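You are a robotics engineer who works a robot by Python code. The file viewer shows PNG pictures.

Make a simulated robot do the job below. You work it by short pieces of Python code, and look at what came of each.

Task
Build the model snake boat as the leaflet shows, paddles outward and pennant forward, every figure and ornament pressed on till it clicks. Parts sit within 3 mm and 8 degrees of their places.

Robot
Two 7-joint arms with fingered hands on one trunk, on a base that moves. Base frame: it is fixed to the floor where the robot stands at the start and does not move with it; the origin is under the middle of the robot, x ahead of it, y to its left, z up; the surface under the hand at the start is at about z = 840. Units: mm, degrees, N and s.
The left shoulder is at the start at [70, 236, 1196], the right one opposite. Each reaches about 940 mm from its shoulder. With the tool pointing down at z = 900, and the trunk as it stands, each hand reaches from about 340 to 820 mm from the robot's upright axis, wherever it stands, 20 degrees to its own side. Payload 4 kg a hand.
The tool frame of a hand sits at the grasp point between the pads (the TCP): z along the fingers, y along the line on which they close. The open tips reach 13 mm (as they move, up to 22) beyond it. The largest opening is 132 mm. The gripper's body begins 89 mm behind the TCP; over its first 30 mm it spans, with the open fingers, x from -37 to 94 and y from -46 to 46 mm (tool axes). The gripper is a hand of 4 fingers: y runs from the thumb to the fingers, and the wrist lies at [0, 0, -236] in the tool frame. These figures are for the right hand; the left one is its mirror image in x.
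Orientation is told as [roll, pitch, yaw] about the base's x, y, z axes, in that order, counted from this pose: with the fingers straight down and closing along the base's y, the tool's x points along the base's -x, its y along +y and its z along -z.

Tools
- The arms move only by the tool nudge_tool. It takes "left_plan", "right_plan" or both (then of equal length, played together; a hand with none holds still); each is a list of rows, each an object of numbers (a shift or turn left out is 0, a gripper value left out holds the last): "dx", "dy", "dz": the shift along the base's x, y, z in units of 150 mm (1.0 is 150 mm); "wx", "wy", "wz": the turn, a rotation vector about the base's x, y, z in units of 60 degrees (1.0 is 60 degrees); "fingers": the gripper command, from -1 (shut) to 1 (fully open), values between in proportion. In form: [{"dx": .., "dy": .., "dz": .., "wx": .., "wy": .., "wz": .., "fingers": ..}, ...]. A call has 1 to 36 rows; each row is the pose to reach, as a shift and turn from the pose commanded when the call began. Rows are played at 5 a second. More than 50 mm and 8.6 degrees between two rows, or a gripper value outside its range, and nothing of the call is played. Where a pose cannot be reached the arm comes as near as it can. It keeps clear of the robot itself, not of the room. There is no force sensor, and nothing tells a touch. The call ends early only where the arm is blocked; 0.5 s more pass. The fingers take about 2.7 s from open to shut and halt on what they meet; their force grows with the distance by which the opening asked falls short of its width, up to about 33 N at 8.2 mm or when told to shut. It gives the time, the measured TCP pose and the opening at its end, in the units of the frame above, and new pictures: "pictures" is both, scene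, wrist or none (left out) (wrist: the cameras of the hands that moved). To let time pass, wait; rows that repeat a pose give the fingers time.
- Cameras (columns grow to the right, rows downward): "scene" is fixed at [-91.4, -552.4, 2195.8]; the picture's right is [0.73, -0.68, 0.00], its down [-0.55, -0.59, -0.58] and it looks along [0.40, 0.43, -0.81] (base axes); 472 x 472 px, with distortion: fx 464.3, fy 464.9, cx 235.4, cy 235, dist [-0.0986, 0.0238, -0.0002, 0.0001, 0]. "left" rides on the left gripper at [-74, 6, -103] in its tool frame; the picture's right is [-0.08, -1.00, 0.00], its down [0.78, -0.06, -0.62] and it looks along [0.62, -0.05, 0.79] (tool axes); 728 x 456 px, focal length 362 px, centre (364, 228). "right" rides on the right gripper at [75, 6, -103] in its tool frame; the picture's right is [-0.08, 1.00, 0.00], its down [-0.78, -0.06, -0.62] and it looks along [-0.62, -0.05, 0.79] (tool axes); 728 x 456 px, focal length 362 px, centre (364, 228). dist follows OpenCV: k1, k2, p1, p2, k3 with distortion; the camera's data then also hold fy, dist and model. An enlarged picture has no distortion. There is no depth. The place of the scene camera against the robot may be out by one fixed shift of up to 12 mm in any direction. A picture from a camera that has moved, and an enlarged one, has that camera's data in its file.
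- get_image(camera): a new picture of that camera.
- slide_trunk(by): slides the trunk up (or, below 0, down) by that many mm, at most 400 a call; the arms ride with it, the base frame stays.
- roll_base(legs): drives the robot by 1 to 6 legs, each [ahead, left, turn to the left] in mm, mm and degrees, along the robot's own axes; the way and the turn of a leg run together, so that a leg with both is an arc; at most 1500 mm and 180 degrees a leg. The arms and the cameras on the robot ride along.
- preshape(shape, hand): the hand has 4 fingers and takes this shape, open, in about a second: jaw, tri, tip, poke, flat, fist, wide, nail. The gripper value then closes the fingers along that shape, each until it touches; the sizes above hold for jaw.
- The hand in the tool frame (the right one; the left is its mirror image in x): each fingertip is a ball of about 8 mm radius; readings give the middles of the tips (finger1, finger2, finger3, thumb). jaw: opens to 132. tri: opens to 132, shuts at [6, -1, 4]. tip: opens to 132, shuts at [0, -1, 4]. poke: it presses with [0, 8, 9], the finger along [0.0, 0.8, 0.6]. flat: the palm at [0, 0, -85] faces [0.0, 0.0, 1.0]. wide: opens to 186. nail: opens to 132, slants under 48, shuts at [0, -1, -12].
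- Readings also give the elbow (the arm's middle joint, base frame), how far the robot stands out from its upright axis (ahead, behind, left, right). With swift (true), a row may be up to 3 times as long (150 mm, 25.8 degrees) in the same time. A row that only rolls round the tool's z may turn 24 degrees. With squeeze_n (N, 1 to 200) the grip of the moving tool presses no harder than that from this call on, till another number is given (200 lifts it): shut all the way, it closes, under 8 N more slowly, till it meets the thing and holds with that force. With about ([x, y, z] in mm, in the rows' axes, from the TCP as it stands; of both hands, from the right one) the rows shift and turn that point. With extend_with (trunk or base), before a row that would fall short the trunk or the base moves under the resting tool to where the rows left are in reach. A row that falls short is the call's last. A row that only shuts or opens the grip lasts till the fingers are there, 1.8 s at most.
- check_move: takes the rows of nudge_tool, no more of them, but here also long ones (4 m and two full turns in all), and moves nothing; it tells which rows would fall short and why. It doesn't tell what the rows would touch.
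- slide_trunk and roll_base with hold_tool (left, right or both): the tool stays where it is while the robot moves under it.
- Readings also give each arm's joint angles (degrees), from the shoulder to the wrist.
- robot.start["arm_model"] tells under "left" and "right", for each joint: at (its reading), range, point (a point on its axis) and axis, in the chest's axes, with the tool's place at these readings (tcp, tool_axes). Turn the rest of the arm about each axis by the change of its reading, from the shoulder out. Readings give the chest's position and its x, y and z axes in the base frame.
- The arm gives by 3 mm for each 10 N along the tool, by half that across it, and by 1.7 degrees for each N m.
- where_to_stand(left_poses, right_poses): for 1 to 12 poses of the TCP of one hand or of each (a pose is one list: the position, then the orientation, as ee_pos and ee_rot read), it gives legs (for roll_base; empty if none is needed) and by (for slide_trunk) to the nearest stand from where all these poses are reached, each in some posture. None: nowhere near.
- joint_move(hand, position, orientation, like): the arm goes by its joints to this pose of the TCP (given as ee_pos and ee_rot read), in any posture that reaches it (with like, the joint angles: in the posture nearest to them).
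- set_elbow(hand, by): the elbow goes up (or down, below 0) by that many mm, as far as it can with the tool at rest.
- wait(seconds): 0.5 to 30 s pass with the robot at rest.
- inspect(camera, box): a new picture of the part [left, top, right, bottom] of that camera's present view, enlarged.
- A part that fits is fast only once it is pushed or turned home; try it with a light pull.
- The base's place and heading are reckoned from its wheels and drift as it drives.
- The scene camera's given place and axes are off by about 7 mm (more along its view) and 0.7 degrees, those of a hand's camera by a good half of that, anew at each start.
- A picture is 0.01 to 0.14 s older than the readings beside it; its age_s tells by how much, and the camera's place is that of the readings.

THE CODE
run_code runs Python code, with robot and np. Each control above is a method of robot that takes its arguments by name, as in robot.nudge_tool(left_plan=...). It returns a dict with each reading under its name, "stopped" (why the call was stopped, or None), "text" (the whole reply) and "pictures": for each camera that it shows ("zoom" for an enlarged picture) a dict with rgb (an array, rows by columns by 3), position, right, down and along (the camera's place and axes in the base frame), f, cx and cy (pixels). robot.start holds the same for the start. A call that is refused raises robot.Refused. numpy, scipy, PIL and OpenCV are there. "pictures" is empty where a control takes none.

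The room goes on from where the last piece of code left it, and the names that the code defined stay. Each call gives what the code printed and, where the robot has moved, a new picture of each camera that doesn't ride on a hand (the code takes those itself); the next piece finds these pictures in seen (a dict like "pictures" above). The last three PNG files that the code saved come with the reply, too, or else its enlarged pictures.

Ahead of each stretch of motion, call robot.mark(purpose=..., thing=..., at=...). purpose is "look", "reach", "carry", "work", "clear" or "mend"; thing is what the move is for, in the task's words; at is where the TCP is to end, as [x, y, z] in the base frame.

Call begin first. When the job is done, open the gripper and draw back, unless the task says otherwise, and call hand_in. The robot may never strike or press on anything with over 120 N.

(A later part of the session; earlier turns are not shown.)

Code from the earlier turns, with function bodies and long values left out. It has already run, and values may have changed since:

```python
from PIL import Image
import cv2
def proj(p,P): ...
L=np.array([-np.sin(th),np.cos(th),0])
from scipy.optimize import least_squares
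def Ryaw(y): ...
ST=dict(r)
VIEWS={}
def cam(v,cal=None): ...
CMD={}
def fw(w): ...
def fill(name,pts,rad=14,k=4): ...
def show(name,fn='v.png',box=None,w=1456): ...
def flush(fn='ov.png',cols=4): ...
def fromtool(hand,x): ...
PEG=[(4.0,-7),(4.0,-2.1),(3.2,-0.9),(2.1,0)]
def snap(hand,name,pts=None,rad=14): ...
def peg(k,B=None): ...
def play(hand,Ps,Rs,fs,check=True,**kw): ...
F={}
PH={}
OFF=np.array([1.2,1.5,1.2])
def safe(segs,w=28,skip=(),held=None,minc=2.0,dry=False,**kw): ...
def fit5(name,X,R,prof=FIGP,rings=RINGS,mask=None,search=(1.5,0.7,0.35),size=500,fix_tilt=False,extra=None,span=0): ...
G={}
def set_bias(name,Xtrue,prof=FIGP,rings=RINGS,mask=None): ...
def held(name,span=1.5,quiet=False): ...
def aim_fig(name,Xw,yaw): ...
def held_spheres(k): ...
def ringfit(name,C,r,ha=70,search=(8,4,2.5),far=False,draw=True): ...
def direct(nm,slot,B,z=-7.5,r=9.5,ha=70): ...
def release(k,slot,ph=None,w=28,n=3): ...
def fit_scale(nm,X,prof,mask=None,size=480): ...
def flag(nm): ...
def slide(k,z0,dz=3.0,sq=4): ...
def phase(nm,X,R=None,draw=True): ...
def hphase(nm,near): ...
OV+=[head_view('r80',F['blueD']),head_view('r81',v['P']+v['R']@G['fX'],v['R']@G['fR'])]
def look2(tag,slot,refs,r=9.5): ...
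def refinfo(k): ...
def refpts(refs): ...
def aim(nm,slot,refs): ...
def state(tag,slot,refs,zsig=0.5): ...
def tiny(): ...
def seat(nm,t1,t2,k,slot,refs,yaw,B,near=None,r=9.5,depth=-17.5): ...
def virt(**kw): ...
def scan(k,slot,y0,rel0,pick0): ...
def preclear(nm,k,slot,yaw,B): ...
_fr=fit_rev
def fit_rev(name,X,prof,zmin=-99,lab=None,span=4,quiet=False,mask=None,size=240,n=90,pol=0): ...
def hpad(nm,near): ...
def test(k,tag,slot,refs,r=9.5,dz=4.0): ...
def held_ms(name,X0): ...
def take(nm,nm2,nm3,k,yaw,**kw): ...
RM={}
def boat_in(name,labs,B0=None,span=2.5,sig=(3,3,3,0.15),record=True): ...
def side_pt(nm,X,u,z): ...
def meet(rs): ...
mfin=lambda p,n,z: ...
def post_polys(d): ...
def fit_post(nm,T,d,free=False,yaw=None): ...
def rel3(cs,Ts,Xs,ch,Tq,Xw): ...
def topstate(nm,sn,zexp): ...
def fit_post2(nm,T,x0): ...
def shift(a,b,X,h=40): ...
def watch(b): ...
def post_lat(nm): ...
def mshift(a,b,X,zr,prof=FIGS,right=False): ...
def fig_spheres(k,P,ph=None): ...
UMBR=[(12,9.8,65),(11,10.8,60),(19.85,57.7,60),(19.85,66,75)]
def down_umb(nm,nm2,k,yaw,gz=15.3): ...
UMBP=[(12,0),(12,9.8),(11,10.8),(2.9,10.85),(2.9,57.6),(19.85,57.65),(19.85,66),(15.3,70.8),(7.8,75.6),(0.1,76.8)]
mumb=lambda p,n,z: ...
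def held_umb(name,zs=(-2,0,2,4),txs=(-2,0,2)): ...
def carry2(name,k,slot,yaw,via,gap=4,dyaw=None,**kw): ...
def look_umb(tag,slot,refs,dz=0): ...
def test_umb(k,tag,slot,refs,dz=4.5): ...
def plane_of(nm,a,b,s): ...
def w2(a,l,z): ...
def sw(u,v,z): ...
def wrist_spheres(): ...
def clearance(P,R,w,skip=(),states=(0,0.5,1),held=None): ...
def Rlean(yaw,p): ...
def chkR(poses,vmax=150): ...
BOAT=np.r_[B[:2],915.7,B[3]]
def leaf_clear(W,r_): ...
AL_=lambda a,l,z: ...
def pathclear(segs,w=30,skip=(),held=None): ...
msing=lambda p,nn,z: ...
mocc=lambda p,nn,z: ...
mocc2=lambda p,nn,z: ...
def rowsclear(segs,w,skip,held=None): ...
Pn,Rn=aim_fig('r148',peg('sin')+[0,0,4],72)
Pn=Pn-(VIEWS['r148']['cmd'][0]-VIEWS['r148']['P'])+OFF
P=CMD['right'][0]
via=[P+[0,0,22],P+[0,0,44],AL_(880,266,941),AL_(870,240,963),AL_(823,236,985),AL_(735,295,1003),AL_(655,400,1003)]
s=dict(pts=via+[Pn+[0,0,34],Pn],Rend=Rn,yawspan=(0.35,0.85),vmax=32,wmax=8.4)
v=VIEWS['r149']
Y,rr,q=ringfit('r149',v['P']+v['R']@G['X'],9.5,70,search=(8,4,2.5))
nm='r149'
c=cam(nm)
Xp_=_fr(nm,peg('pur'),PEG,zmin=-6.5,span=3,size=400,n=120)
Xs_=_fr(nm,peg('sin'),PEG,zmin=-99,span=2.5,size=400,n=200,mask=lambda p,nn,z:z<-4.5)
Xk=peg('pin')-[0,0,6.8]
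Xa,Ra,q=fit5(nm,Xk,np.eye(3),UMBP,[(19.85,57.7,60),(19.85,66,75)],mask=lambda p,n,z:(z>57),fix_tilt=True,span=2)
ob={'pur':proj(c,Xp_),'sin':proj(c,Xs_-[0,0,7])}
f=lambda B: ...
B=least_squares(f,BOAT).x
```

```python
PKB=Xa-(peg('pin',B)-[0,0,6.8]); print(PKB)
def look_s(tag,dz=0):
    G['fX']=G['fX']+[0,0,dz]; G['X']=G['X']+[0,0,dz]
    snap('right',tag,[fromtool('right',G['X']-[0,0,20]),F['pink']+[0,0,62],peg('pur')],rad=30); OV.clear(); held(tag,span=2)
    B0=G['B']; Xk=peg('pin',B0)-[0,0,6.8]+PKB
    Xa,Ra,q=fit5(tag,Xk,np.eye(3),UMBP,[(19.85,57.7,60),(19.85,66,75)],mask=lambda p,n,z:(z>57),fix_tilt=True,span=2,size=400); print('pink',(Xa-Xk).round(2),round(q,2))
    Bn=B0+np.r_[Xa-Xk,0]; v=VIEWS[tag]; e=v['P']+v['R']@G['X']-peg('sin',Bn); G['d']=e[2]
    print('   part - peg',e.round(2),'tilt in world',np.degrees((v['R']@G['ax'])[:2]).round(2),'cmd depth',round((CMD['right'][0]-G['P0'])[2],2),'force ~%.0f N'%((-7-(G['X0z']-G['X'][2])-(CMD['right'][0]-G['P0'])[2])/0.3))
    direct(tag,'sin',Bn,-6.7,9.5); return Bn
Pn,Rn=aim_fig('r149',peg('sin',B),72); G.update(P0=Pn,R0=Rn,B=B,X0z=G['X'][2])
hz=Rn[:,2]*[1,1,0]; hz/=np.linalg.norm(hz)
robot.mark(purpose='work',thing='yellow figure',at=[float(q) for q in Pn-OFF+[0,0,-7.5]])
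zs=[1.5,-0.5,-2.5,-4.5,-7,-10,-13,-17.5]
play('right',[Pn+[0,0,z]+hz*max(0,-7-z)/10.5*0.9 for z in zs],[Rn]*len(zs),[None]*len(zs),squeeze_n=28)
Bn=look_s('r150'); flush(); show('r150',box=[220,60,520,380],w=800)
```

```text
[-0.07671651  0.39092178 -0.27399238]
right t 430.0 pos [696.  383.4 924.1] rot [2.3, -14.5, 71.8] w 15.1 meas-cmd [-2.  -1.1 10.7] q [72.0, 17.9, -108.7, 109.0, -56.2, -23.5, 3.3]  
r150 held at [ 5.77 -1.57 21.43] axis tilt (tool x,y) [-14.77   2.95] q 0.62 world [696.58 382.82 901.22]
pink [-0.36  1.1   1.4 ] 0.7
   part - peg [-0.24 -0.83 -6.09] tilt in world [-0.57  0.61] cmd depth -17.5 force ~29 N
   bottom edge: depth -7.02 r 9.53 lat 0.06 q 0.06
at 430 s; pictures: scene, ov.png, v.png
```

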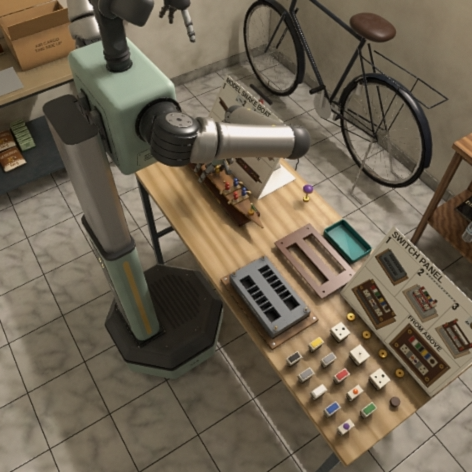

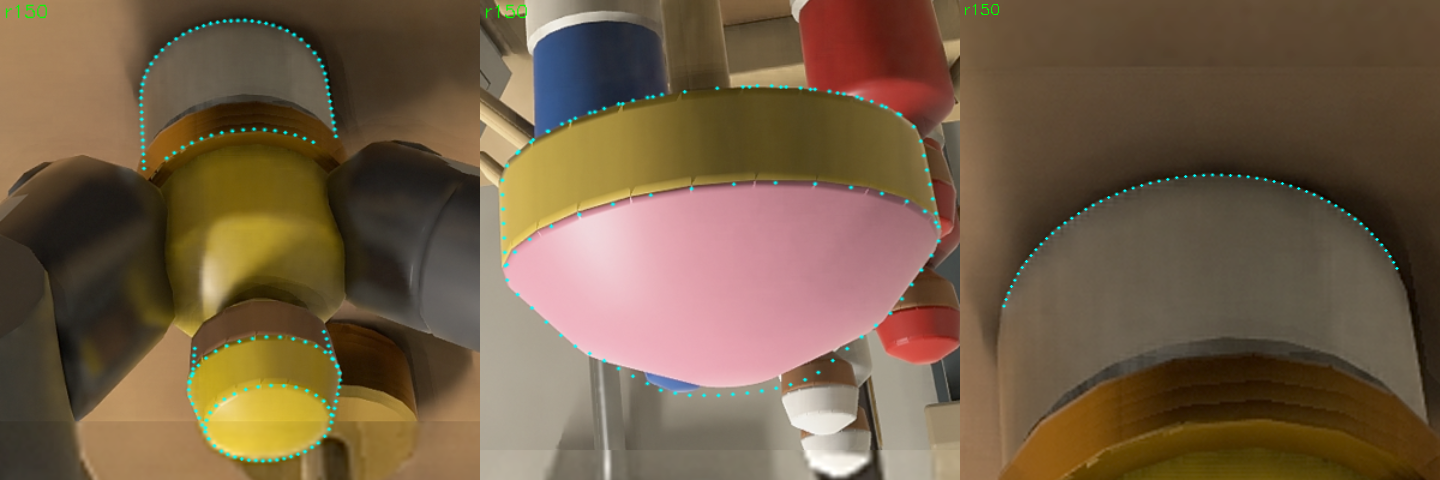

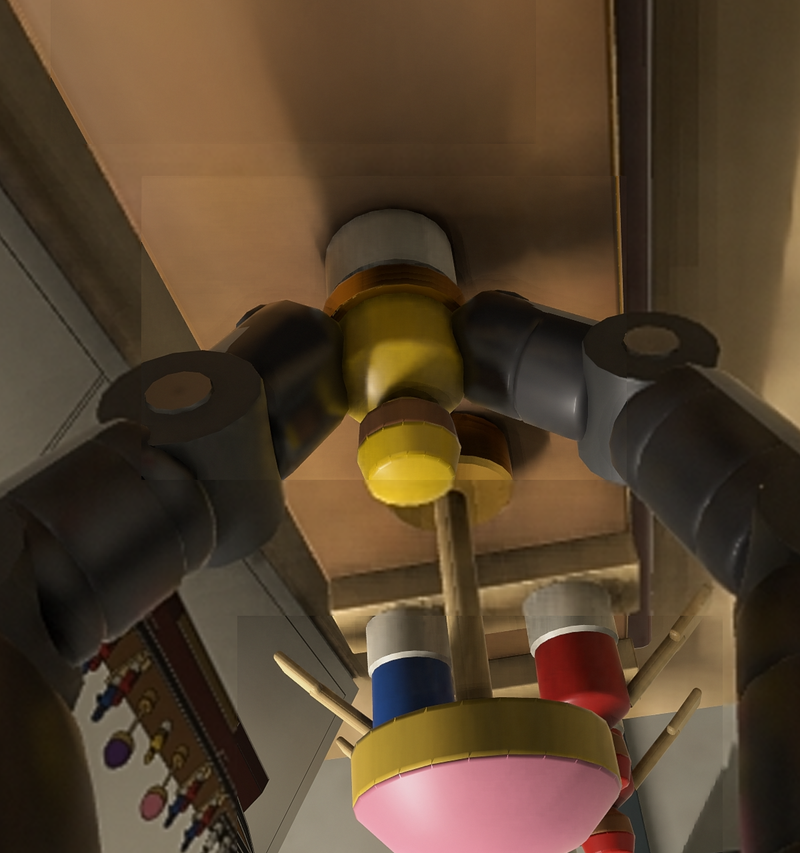

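```python
zn=-7.0-(G['X0z']-G['X'][2]); z1=G['X'][2]; print(zn)
robot.mark(purpose='work',thing='yellow figure',at=[float(q) for q in G['P0']-OFF+[0,0,zn+4]])
slide('singer',zn,dz=4.0)
Bn=look_s('r151',dz=3.0); print('tips slid %.1f'%(G['X'][2]-z1)); flush()
```

```text
-8.907516127707023
right t 430.6 pos [696.6 382.5 922.5] rot [2.5, -14.3, 71.7] w 14.9 meas-cmd [-1.3 -1.1  0.5] q [72.2, 17.9, -108.5, 109.4, -56.7, -23.3, 3.9]  
right t 431.7 pos [696.2 382.3 924.3] rot [2.5, -14.2, 71.5] w 14.0 meas-cmd [-1.7 -1.3 -1.7] q [72.3, 17.8, -108.4, 109.7, -57.1, -23.4, 4.4]  
r151 held at [ 5.69 -2.4  23.71] axis tilt (tool x,y) [-14.23   2.56] q 0.66 world [697.64 382.37 899.77]
pink [0.78 0.33 0.11] 0.75
   part - peg [-0.31 -0.51 -6.26] tilt in world [-0.13  0.22] cmd depth -4.91 force ~-6 N
   bottom edge: depth -6.91 r 9.50 lat 0.19 q 0.08
tips slid 2.3
at 432 s; pictures: scene, ov.png
```

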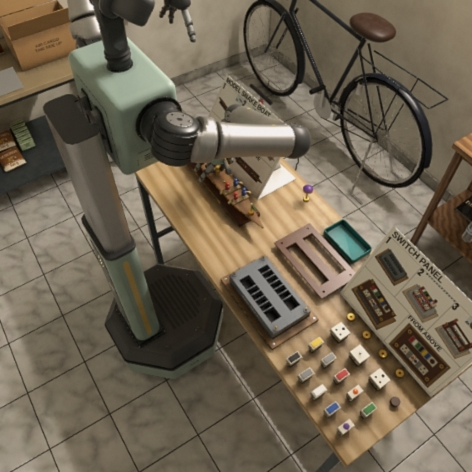

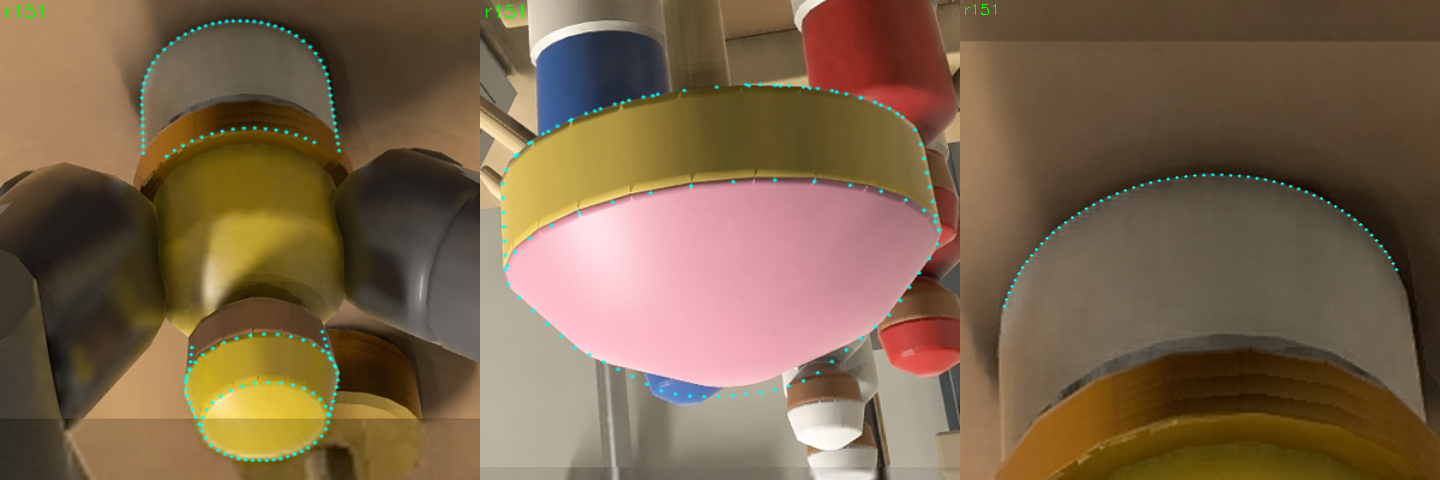

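```python
z1=G['X'][2]; zc=(CMD['right'][0]-G['P0'])[2]
play('right',[G['P0']+[0,0,zc+1.5],G['P0']+[0,0,zc+3.0]],[G['R0']]*2,[None]*2,squeeze_n=4)
Bn=look_s('r152',dz=2.3); print('tips slid %.1f'%(G['X'][2]-z1)); flush()
```

```text
right t 432.5 pos [695.7 382.6 928. ] rot [2.5, -14.2, 71.5] w 12.6 meas-cmd [-2.2 -1.  -1. ] q [72.5, 18.0, -108.2, 110.0, -57.4, -23.2, 4.6]  
r152 held at [ 6.21 -2.25 26.01] axis tilt (tool x,y) [-14.12   2.67] q 0.63 world [697.34 382.47 900.97]
pink [0.49 0.89 0.94] 0.64
   part - peg [-0.33 -0.97 -5.89] tilt in world [-0.25  0.14] cmd depth -1.91 force ~-8 N
   bottom edge: depth -7.09 r 9.54 lat 0.06 q 0.05
tips slid 2.3
at 433 s; pictures: scene, ov.png
```

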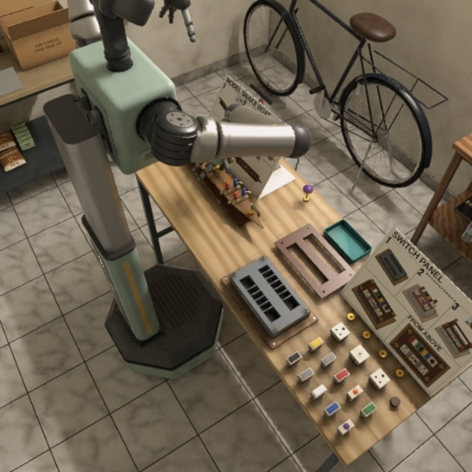

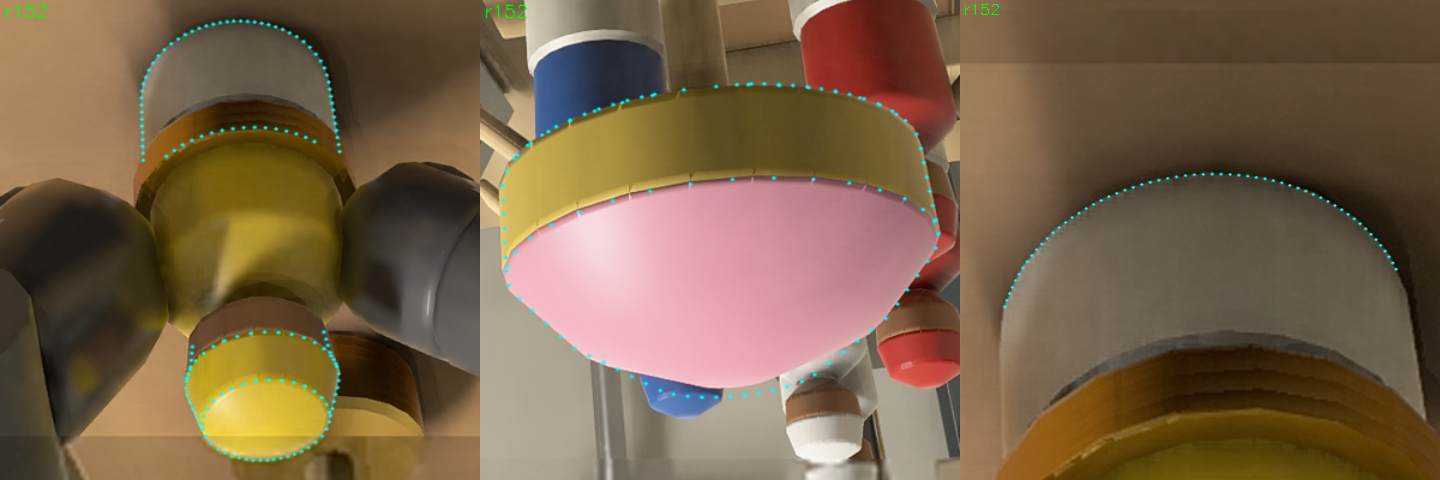

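```python
BOAT[:]=B+[0,0,0.4,0]
release('singer','sin',ph=None,w=28,n=3)
P=CMD['right'][0]; Ru=Ryaw(70); Hp=F['purple']+[0,0,102]+Ru@[0,1.3,0]+OFF
segs=[dict(pts=[P+[0,0,25],P+[0,0,55]-8*L,AL_(665,400,1005),AL_(740,295,1003),AL_(835,238,985),Hp+[0,0,12],Hp],Rend=Ru,width=56,yawspan=(0.25,0.8),vmax=34)]
PP,RR,FF=rowsclear(segs,56,()); print(FF)
```

```text
right t 434.6 pos [697.3 381.4 927.9] rot [2.5, -14.2, 71.5] w 27.1 meas-cmd [-0.6 -2.2 -1.1] q [72.6, 18.0, -108.2, 110.0, -57.4, -23.2, 4.6]  
   tips [[23.3, 102.1, -13.3], [-0.2, 21.7, 5.3], [-23.3, 102.1, -12.3], [0.0, -23.5, 3.8]]
[629.3 488.  934.8] 71.6 [('singer', 18.2), ('hull', 19.8)]
[629.3 488.  951.8] 71.6 [('singer', 21.5), ('pink', 29.3)]
[629.1 482.3 980.3] 71.6 [('pink', 34.8), ('singer', 36.7)]
[633.6 466.6 992.5] 71.6 [('singer', 47.0), ('pink', 49.5)]
[ 645.4  439.5 1000.6] 71.6 [('leaflet', 44.3), ('blueC', 59.5)]
[ 659.9  409.8 1004.7] 71.5 [('leaflet', 34.7), ('redD', 44.5)]
[ 673.5  384.5 1005. ] 71.3 [('blueC', 39.5), ('leaflet', 40.5)]
[ 688.6  359.6 1004.7] 71.1 [('redC', 39.3), ('blueC', 43.5)]
[ 705.2  335.3 1004.3] 71.0 [('leaflet', 32.1), ('redC', 40.3)]
[ 723.1  312.8 1003.7] 70.8 [('leaflet', 27.6), ('blueD', 43.8)]
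[ 742.   293.1 1002.9] 70.6 [('leaflet', 37.9), ('blueD', 45.8)]
[ 764.3  274.9 1000.9] 70.4 [('leaflet', 47.3), ('pennant', 57.5)]
[789.8 258.1 997. ] 70.1 [('leaflet', 46.7), ('pennant', 69.7)]
[815.4 244.9 991.2] 70.0 [('leaflet', 52.1), ('purple', 59.5)]
[839.  237.1 983.3] 70.0 [('purple', 50.6), ('leaflet', 51.2)]
[862.8 233.5 965.3] 70.0 [('purple', 40.9), ('leaflet', 49.9)]
[866.2 233.1 950.3] 70.0 [('purple', 30.7), ('leaflet', 49.5)]
[866.2 233.1 944.2] 70.0 [('purple', 26.4), ('leaflet', 49.5)]
[-0.1515151515151515, -0.1515151515151515, -0.1515151515151515, -0.1515151515151515, -0.1515151515151515, -0.1515151515151515, -0.1515151515151515, -0.1515151515151515, -0.1515151515151515, -0.1515151515151515, -0.1515151515151515, -0.1515151515151515, -0.1515151515151515, -0.1515151515151515, -0.1515151515151515, -0.1515151515151515, -0.1515151515151515, -0.1515151515151515]
at 435 s; pictures: scene
```

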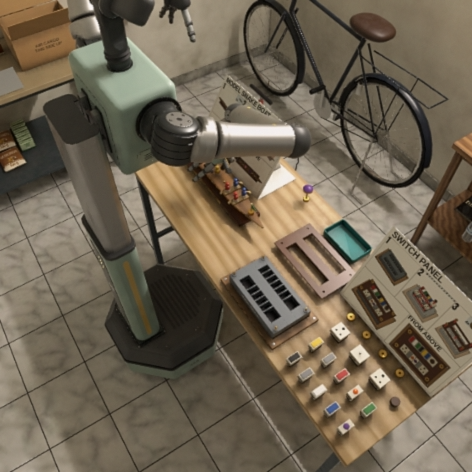

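```python
robot.mark(purpose='reach',thing='purple umbrella',at=[float(q) for q in F['purple']+[0,0,20]])
segs[0]['wspan']=0.15
safe(segs,w=28)
snap('right','r153',[F['purple']+[0,0,8],F['purple']+[0,0,62]],rad=40); OV.clear()
X=fit_rev('r153',F['purple'],UMBP,zmin=-1,size=600,n=200); print((X-F['purple']).round(2))
x=fit_scale('r153',X,UMBP); flush(); show('r153')
```

```text
rows 18 clear [('singer', 4.0), ('purple', 17.4), ('hull', 17.5)]
right t 438.8 pos [890.8  92.6 942.8] rot [-0.2, -0.1, 70.2] w 54.6 meas-cmd [-1.2 -2.1 -1.4] q [83.2, 29.7, -111.5, 74.2, -64.2, 0.6, -32.7]  
r153 None [893.04  93.59 841.  ] q 0.69
[1.04 0.82 0.  ]
r153 [0.104 0.167 0.997 0.995] 0.25
at 439 s; pictures: scene, ov.png, v.png
```

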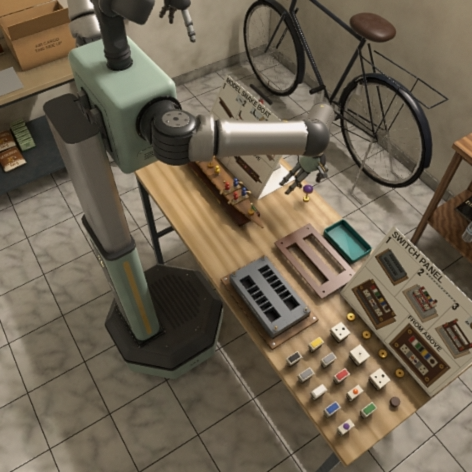

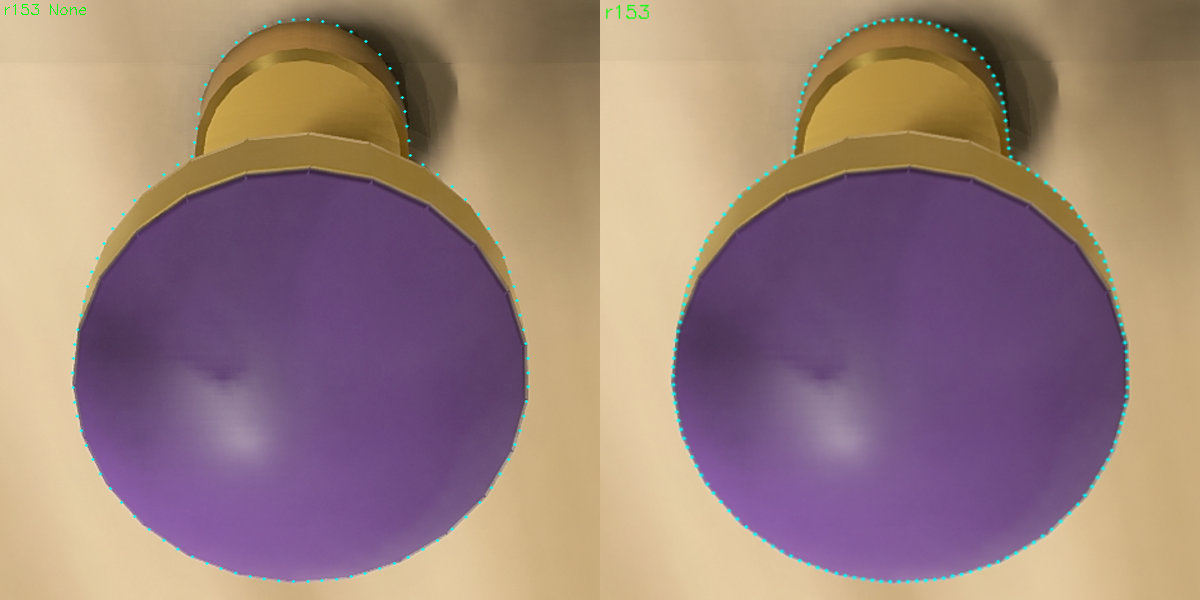

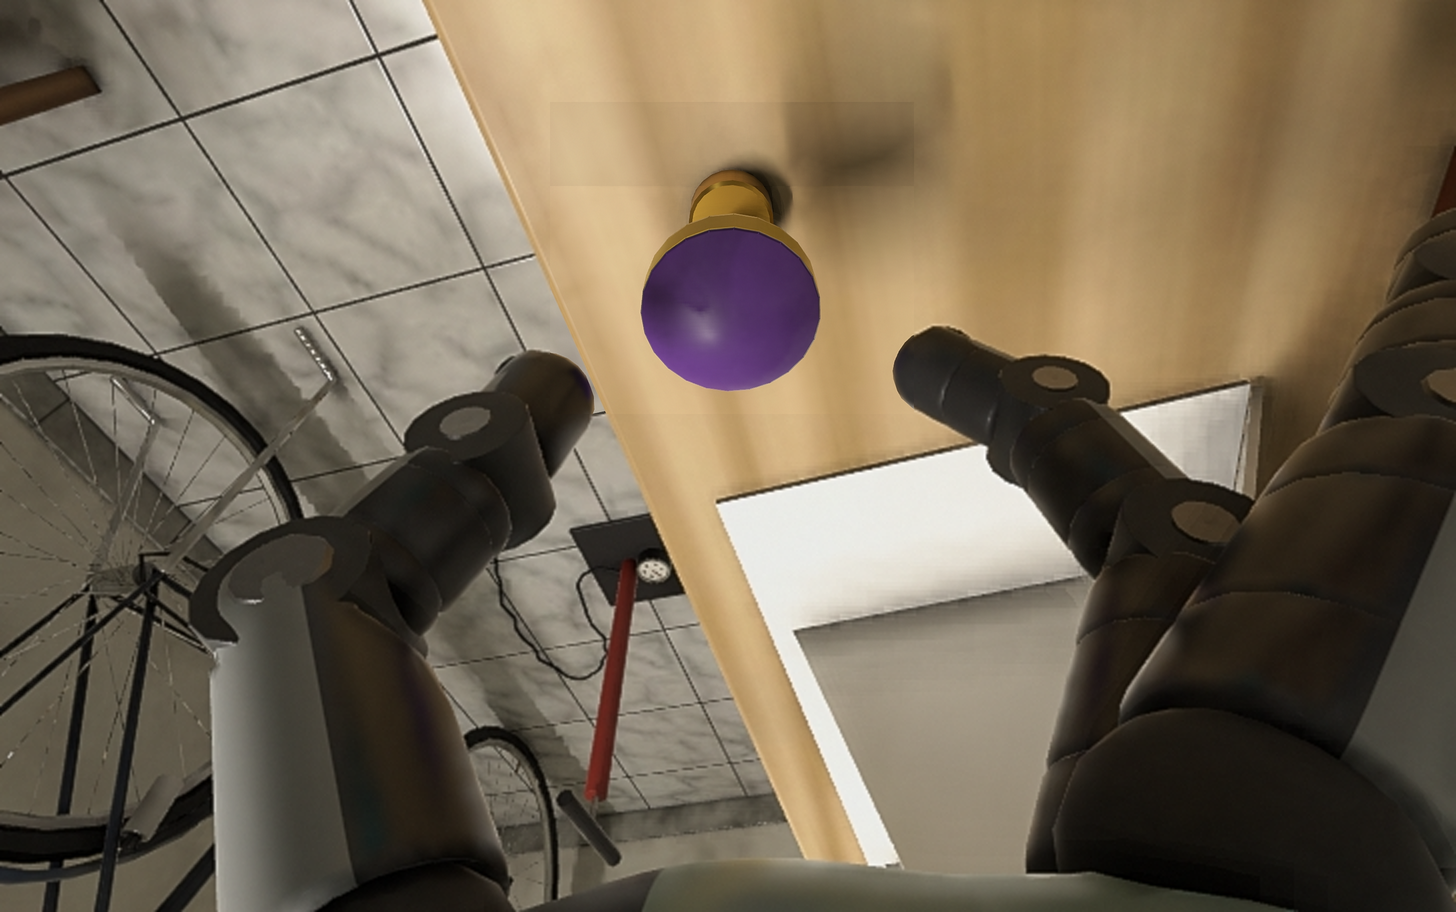

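```python
F['purple']=X
print([(k,np.round(VIEWS[k]['P'],1).tolist()) for k in list(VIEWS)[-30:] if k.startswith('r')])
print(VIEWS['r153'].keys())
```

```text
[('r129', [753.1, 668.3, 1034.7]), ('r130', [752.1, 669.5, 1037.9]), ('r131', [751.9, 670.6, 1037.9]), ('r132', [477.7, 167.6, 905.0]), ('r133', [477.5, 164.8, 863.4]), ('r134', [477.3, 164.6, 863.6]), ('r135', [665.0, 283.9, 939.6]), ('r136', [664.0, 282.1, 926.4]), ('r137', [663.8, 282.3, 929.3]), ('r138', [524.6, 76.7, 942.7]), ('r139', [522.5, 77.0, 856.5]), ('r140', [523.7, 76.9, 859.9]), ('r141', [522.6, 77.7, 889.6]), ('r142', [705.6, 428.6, 930.1]), ('r143', [708.1, 428.1, 918.3]), ('r144', [707.4, 428.0, 920.6]), ('r145', [785.7, 128.8, 1033.0]), ('r146', [905.0, 149.6, 909.6]), ('r147', [907.5, 147.6, 865.0]), ('r148', [907.3, 147.2, 866.8]), ('r149', [694.0, 383.7, 935.3]), ('r150', [696.0, 383.2, 923.5]), ('r151', [696.2, 382.5, 924.2]), ('r152', [696.2, 382.5, 927.8]), ('r153', [890.3, 93.0, 942.7])]
dict_keys(['hand', 'rgb', 'f', 'cx', 'cy', 'Rc', 'Pc', 'P', 'R', 'small', 'tips', 'stand', 'width', 'raw', 'cmd'])
at 439 s; pictures: none, as the robot has not moved
```

```python
ims=[]
for k in ['r139','r140','r141','r142','r143','r144']:
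    print(k,VIEWS[k]['width'],VIEWS[k]['tips'],(VIEWS[k]['cmd'][0]-VIEWS[k]['P']).round(1))
    im=VIEWS[k]['rgb'][100*4:400*4,260*4:480*4]; ims.append(cv2.resize(im,(440,600),interpolation=cv2.INTER_AREA))
Image.fromarray(np.vstack([np.hstack(ims[:3]),np.hstack(ims[3:])])).save('v.png')
```

```text
r139 31.7 [[24.0, 100.9, -11.1], [-0.8, 21.3, 4.7], [-22.5, 100.5, -10.4], [0.4, -25.9, 3.3]] [0.8 1.1 1.3]
r140 13.4 [[23.1, 80.3, 3.1], [0.2, 6.8, 1.6], [-23.3, 83.1, 2.7], [0.3, -10.5, 0.4]] [-0.3  1.2 -2.1]
r141 9.7 [[23.0, 76.9, 4.4], [-0.3, 7.5, 3.5], [-23.3, 77.0, 3.2], [0.2, -11.0, 2.4]] [0.8 0.4 0.2]
r142 9.8 [[23.0, 76.9, 4.4], [-0.3, 7.5, 3.5], [-23.3, 77.0, 3.2], [0.2, -11.0, 2.4]] [2.7 1.  0.6]
r143 10.4 [[23.0, 76.9, 4.4], [-0.3, 7.5, 3.5], [-23.3, 77.0, 3.2], [-0.2, -11.1, 1.5]] [ 1.1  0.4 -9.8]
r144 7.6 [[22.3, 80.0, 3.6], [-0.2, 8.5, 5.1], [-23.4, 80.0, 2.7], [-0.4, -11.6, 2.1]] [1.8 0.5 2.1]
at 439 s; pictures: v.png
```

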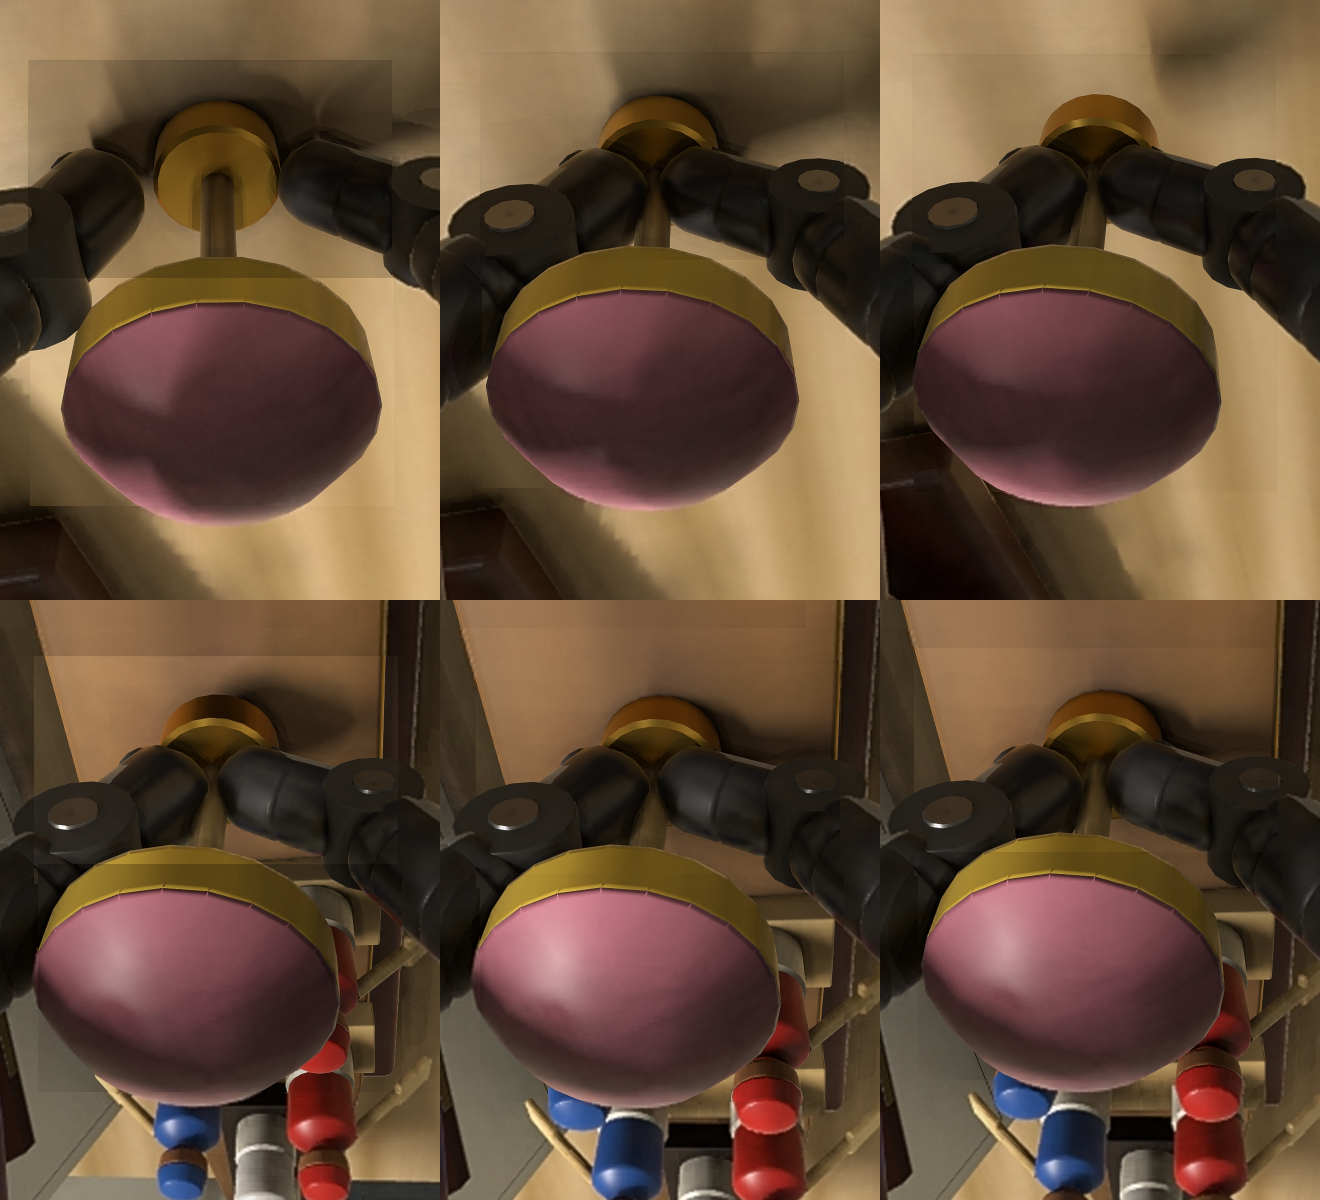

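```python
print(UMBR)
t=down_umb('r153','r154','purple',70,gz=20.5); print(t.round(2), ST['right_fingertips'])
flush(); show('r154',box=[220,60,520,400],w=800)
```

```text
[(12, 9.8, 65), (11, 10.8, 60), (19.85, 57.7, 60), (19.85, 66, 75)]
right t 441.0 pos [892.   94.6 862.8] rot [0.5, 0.2, 70.1] w 35.5 meas-cmd [-1.5 -1.1 -0.2] q [74.7, 23.4, -113.7, 60.8, -57.6, 1.6, -37.7]  
r154 None [893.65  94.06 841.  ] q 0.90
bias [-0.05  0.04  0.11] [0.16 0.  ] at [ 0.13 -2.49 21.51]
[ 0.13 -2.49 21.51] [[22.4, 102.9, -13.5], [0.2, 23.7, 5.2], [-23.6, 102.4, -13.4], [-0.1, -25.8, 3.2]]
at 441 s; pictures: scene, ov.png, v.png
```

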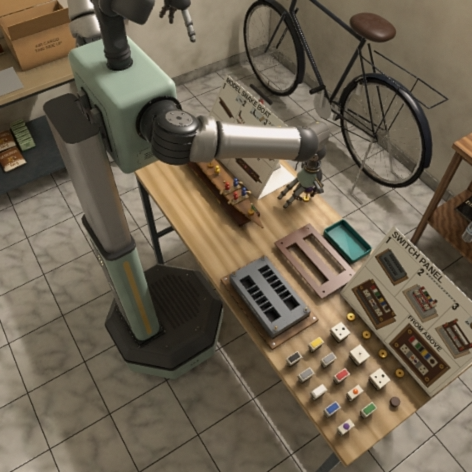

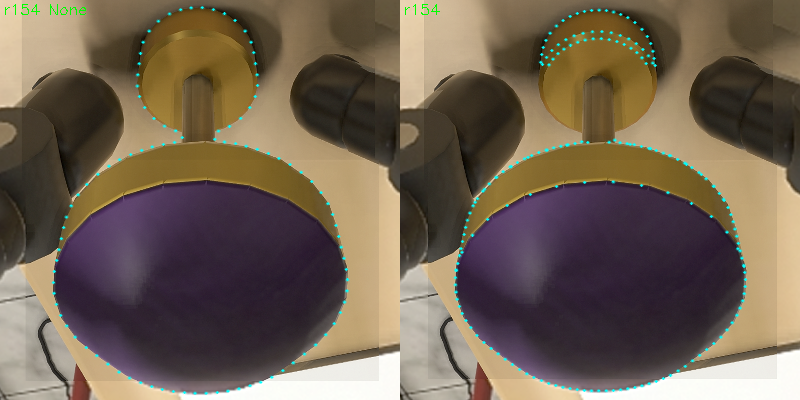

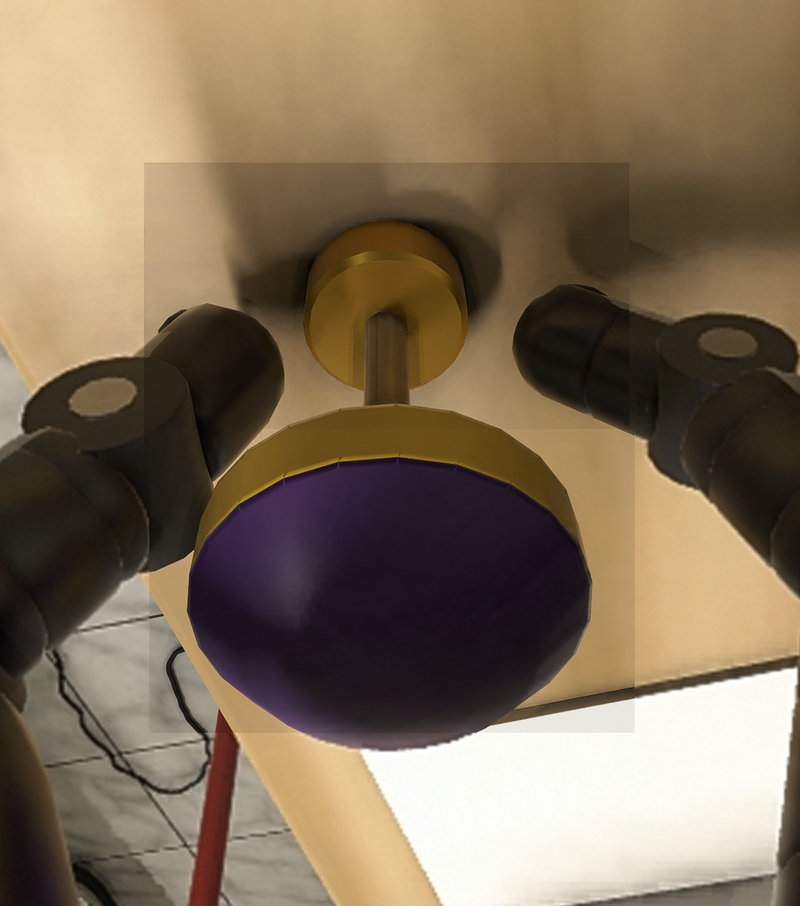

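```python
OV.clear(); G['ph']=None; PH['purple']=None
set_bias('r154',F['purple'],UMBP,[(12,9.8,50),(11,10.8,45),(19.85,57.7,60),(19.85,66,75)],mask=mumb)
P,R=CMD['right']; Pn=P+R@[0,-0.7,0.9]
play('right',[Pn]*4,[R]*4,[fw(0)]*4,check=False,squeeze_n=18); print(ST['right_fingertips'])
snap('right','r155',[F['purple']+[0,0,8],F['purple']+[0,0,62]],rad=38); held_umb('r155',zs=(-2,0,2)); flush(); show('r155',box=[220,60,520,400],w=800)
```

```text
bias [-0.03  0.    0.09] [0.12 0.02] at [ 0.13 -2.49 21.51]
right t 442.3 pos [891.4  94.3 862.9] rot [0.5, 0.2, 70.1] w 12.5 meas-cmd [-2.7 -1.2  0.8] q [74.7, 23.3, -113.8, 60.4, -57.5, 1.8, -37.9]  
[[22.4, 102.9, -13.5], [0.3, 15.0, 6.4], [-22.6, 103.1, -11.6], [-0.6, -17.8, 4.3]]
[(0.5, [0.1, -0.6, 20.6]), (0.5, [0.1, -0.6, 20.6]), (0.5, [0.1, -0.6, 20.6]), (0.54, [-0.0, -0.6, 20.8])]
r155 held at [ 0.11 -0.62 20.47] axis tilt (tool x,y) [0.25 0.44] q 0.53 world [892.21  94.54 841.61]
at 442 s; pictures: scene, ov.png, v.png
```

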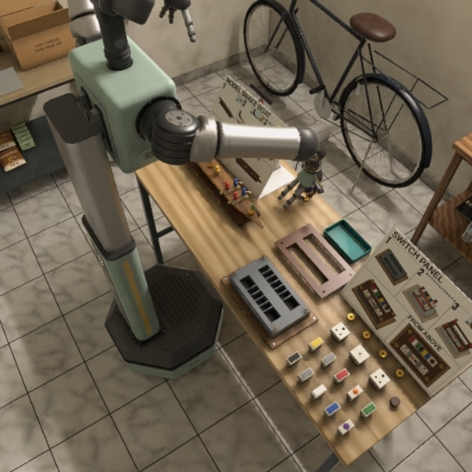

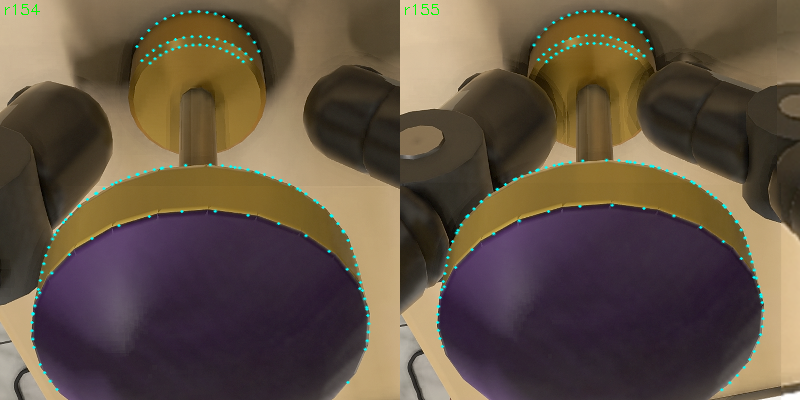

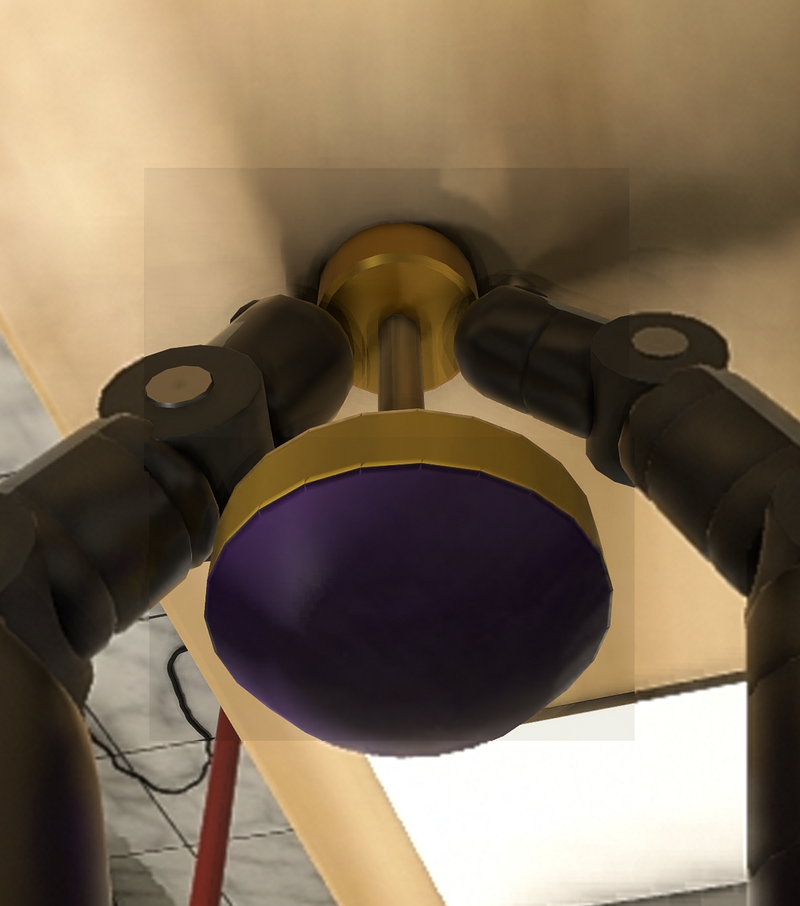

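```python
snap('right','r156',[F['purple']+[0,0,8],F['purple']+[0,0,62]],rad=38); print(ST['time_s'],ST['right_width'],ST['right_fingertips'],VIEWS['r156']['tips'],VIEWS['r156']['P']); held_umb('r156',zs=(-2,0,2)); OV.clear(); show('r156',box=[220,60,520,400],w=800)
```

```text
442.3 12.5 [[22.4, 102.9, -13.5], [0.3, 15.0, 6.4], [-22.6, 103.1, -11.6], [-0.6, -17.8, 4.3]] [[22.4, 102.9, -13.5], [0.3, 15.0, 6.4], [-22.6, 103.1, -11.6], [-0.6, -17.8, 4.3]] [891.8421339   94.87050792 862.08469472]
[(0.42, [0.1, -0.6, 20.6]), (0.49, [0.1, -0.6, 20.5]), (0.53, [0.1, -0.6, 20.6]), (0.53, [0.1, -0.6, 20.6])]
r156 held at [ 0.09 -0.63 20.51] axis tilt (tool x,y) [0.24 0.44] q 0.57 world [892.22  94.55 841.57]
at 442 s; pictures: v.png
```

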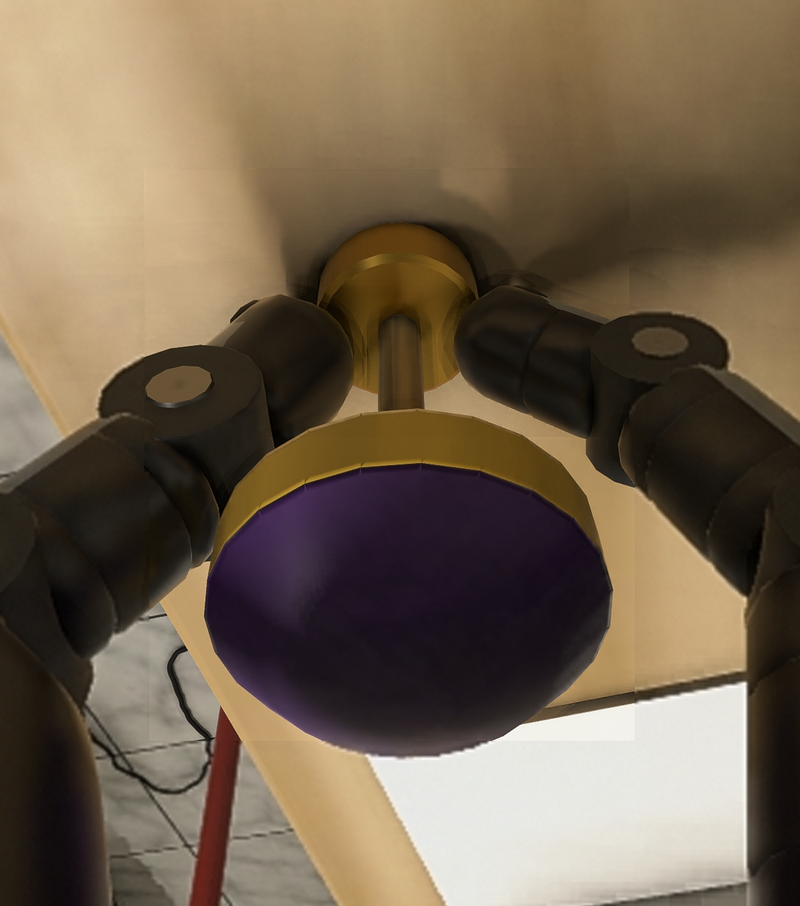

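```python
P,R=CMD['right']; robot.mark(purpose='mend',thing='purple umbrella',at=[float(q) for q in P-OFF+[0,0,3.2]])
play('right',[P,P+[0,0,1.6],P+[0,0,3.2],P+[0,0,3.2]],[R]*4,[fw(22),fw(22),fw(22),fw(0)],check=False,squeeze_n=18); print(ST['right_fingertips'])
G['fX']=G['fX']+[0,-0.5,3.0]
snap('right','r157',[F['purple']+[0,0,8],F['purple']+[0,0,62]],rad=38); OV.clear(); held_umb('r157',zs=(-2,0,2)); flush(); show('r157',box=[220,60,520,400],w=800)
```

```text
right t 444.6 pos [892.6  93.9 864.4] rot [0.5, 0.2, 70.1] w 3.8 meas-cmd [-1.5 -1.6 -0.9] q [75.0, 23.5, -113.7, 60.8, -57.8, 1.7, -37.8]  
[[23.6, 96.6, -7.1], [0.0, 10.2, 5.4], [-22.0, 100.4, -9.3], [0.4, -11.7, 3.3]]
[(0.44, [0.6, -2.8, 22.8]), (0.48, [0.6, -2.7, 22.8]), (0.49, [0.6, -2.7, 22.9]), (0.5, [0.6, -2.7, 22.8])]
r157 held at [ 0.67 -2.76 22.74] axis tilt (tool x,y) [-0.41  3.22] q 0.38 world [894.48  92.31 841.7 ]
at 445 s; pictures: scene, ov.png, v.png
```

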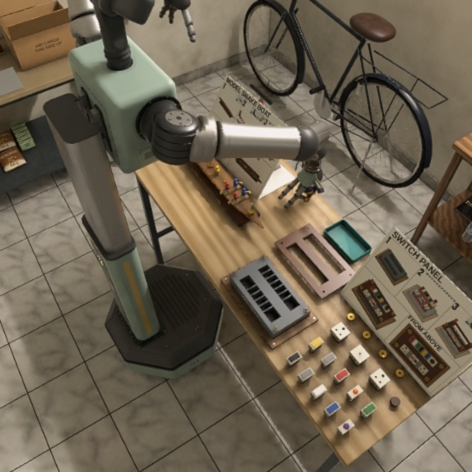

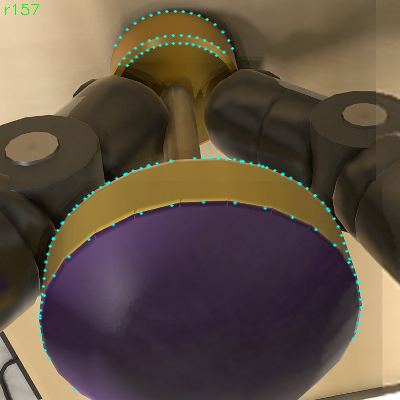

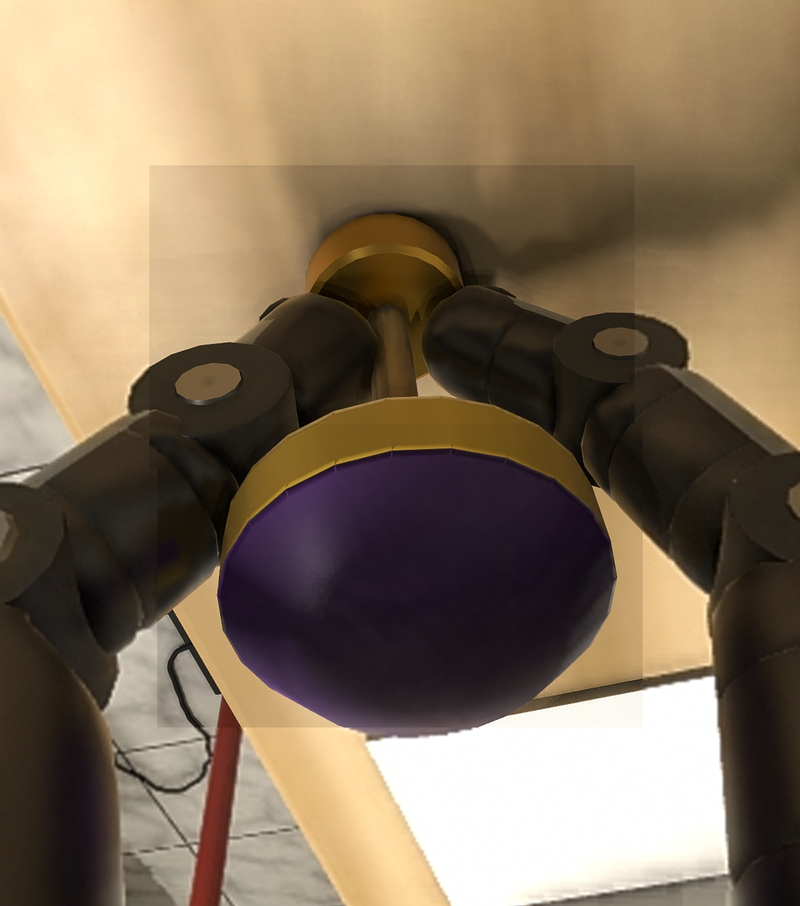

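```python
snap('right','r158',[F['purple']+[0,0,8],F['purple']+[0,0,62]],rad=38); OV.clear(); held_umb('r158',zs=(-2,0,2)); OV.clear()
p=robot.inspect(camera='right',box=[310,130,430,230]); Image.fromarray(p['pictures']['zoom']['rgb']).save('v.png'); print(p['text'][:600])
c=cam('r158')
for t_ in (VIEWS['r157']['tips'][1],VIEWS['r157']['tips'][3]): print(proj(c,VIEWS['r158']['P']+VIEWS['r158']['R']@np.array(t_))/4)
```

```text
[(0.48, [0.6, -2.8, 22.8]), (0.52, [0.6, -2.8, 22.9]), (0.53, [0.7, -2.8, 22.8]), (0.56, [0.7, -2.8, 22.8])]
r158 held at [ 0.68 -2.75 22.73] axis tilt (tool x,y) [-0.4  3.2] q 0.34 world [894.46  92.31 841.7 ]
4.56 times; it has an f, cx and cy of its own
[398.37788968 189.01498471]
[339.42660404 195.14913888]
at 445 s; pictures: v.png
```

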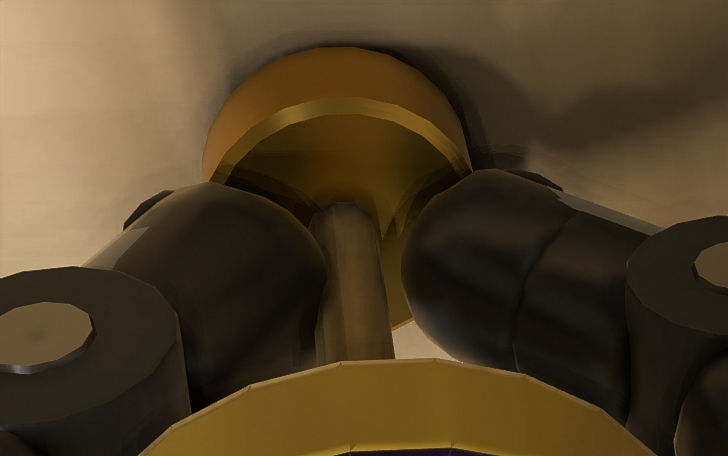

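```python
P,R=CMD['right']; robot.mark(purpose='carry',thing='purple umbrella',at=[float(q) for q in peg('pur')+[0,0,15]])
play('right',[P+[0,0,z] for z in (1.2,2.6,4.5,7)],[R]*4,[None]*4,check=False); print(ST['right_fingertips'])
snap('right','r159',[fromtool('right',G['X']-[0,0,8]),fromtool('right',G['X']-[0,0,62])],rad=38); OV.clear(); held_umb('r159',zs=(-2,0,2)); flush()
p=robot.inspect(camera='right',box=[310,130,430,230]); Image.fromarray(p['pictures']['zoom']['rgb']).save('v.png')
```

```text
right t 445.9 pos [892.2  95.1 872. ] rot [0.4, 0.2, 70.1] w 4.4 meas-cmd [-1.9 -0.4 -0.3] q [75.7, 24.0, -113.3, 62.0, -58.5, 1.5, -37.4]  
[[23.4, 82.6, 2.2], [0.0, 10.2, 5.4], [-23.3, 78.9, 3.3], [0.4, -11.7, 3.3]]
[(0.65, [0.5, -2.8, 22.9]), (0.68, [0.6, -2.8, 22.8]), (0.7, [0.5, -2.8, 22.9]), (0.7, [0.6, -2.8, 22.8])]
r159 held at [ 0.58 -2.78 22.75] axis tilt (tool x,y) [-0.53  4.43] q 0.55 world [894.34  93.04 848.93]
at 446 s; pictures: scene, ov.png, v.png
```

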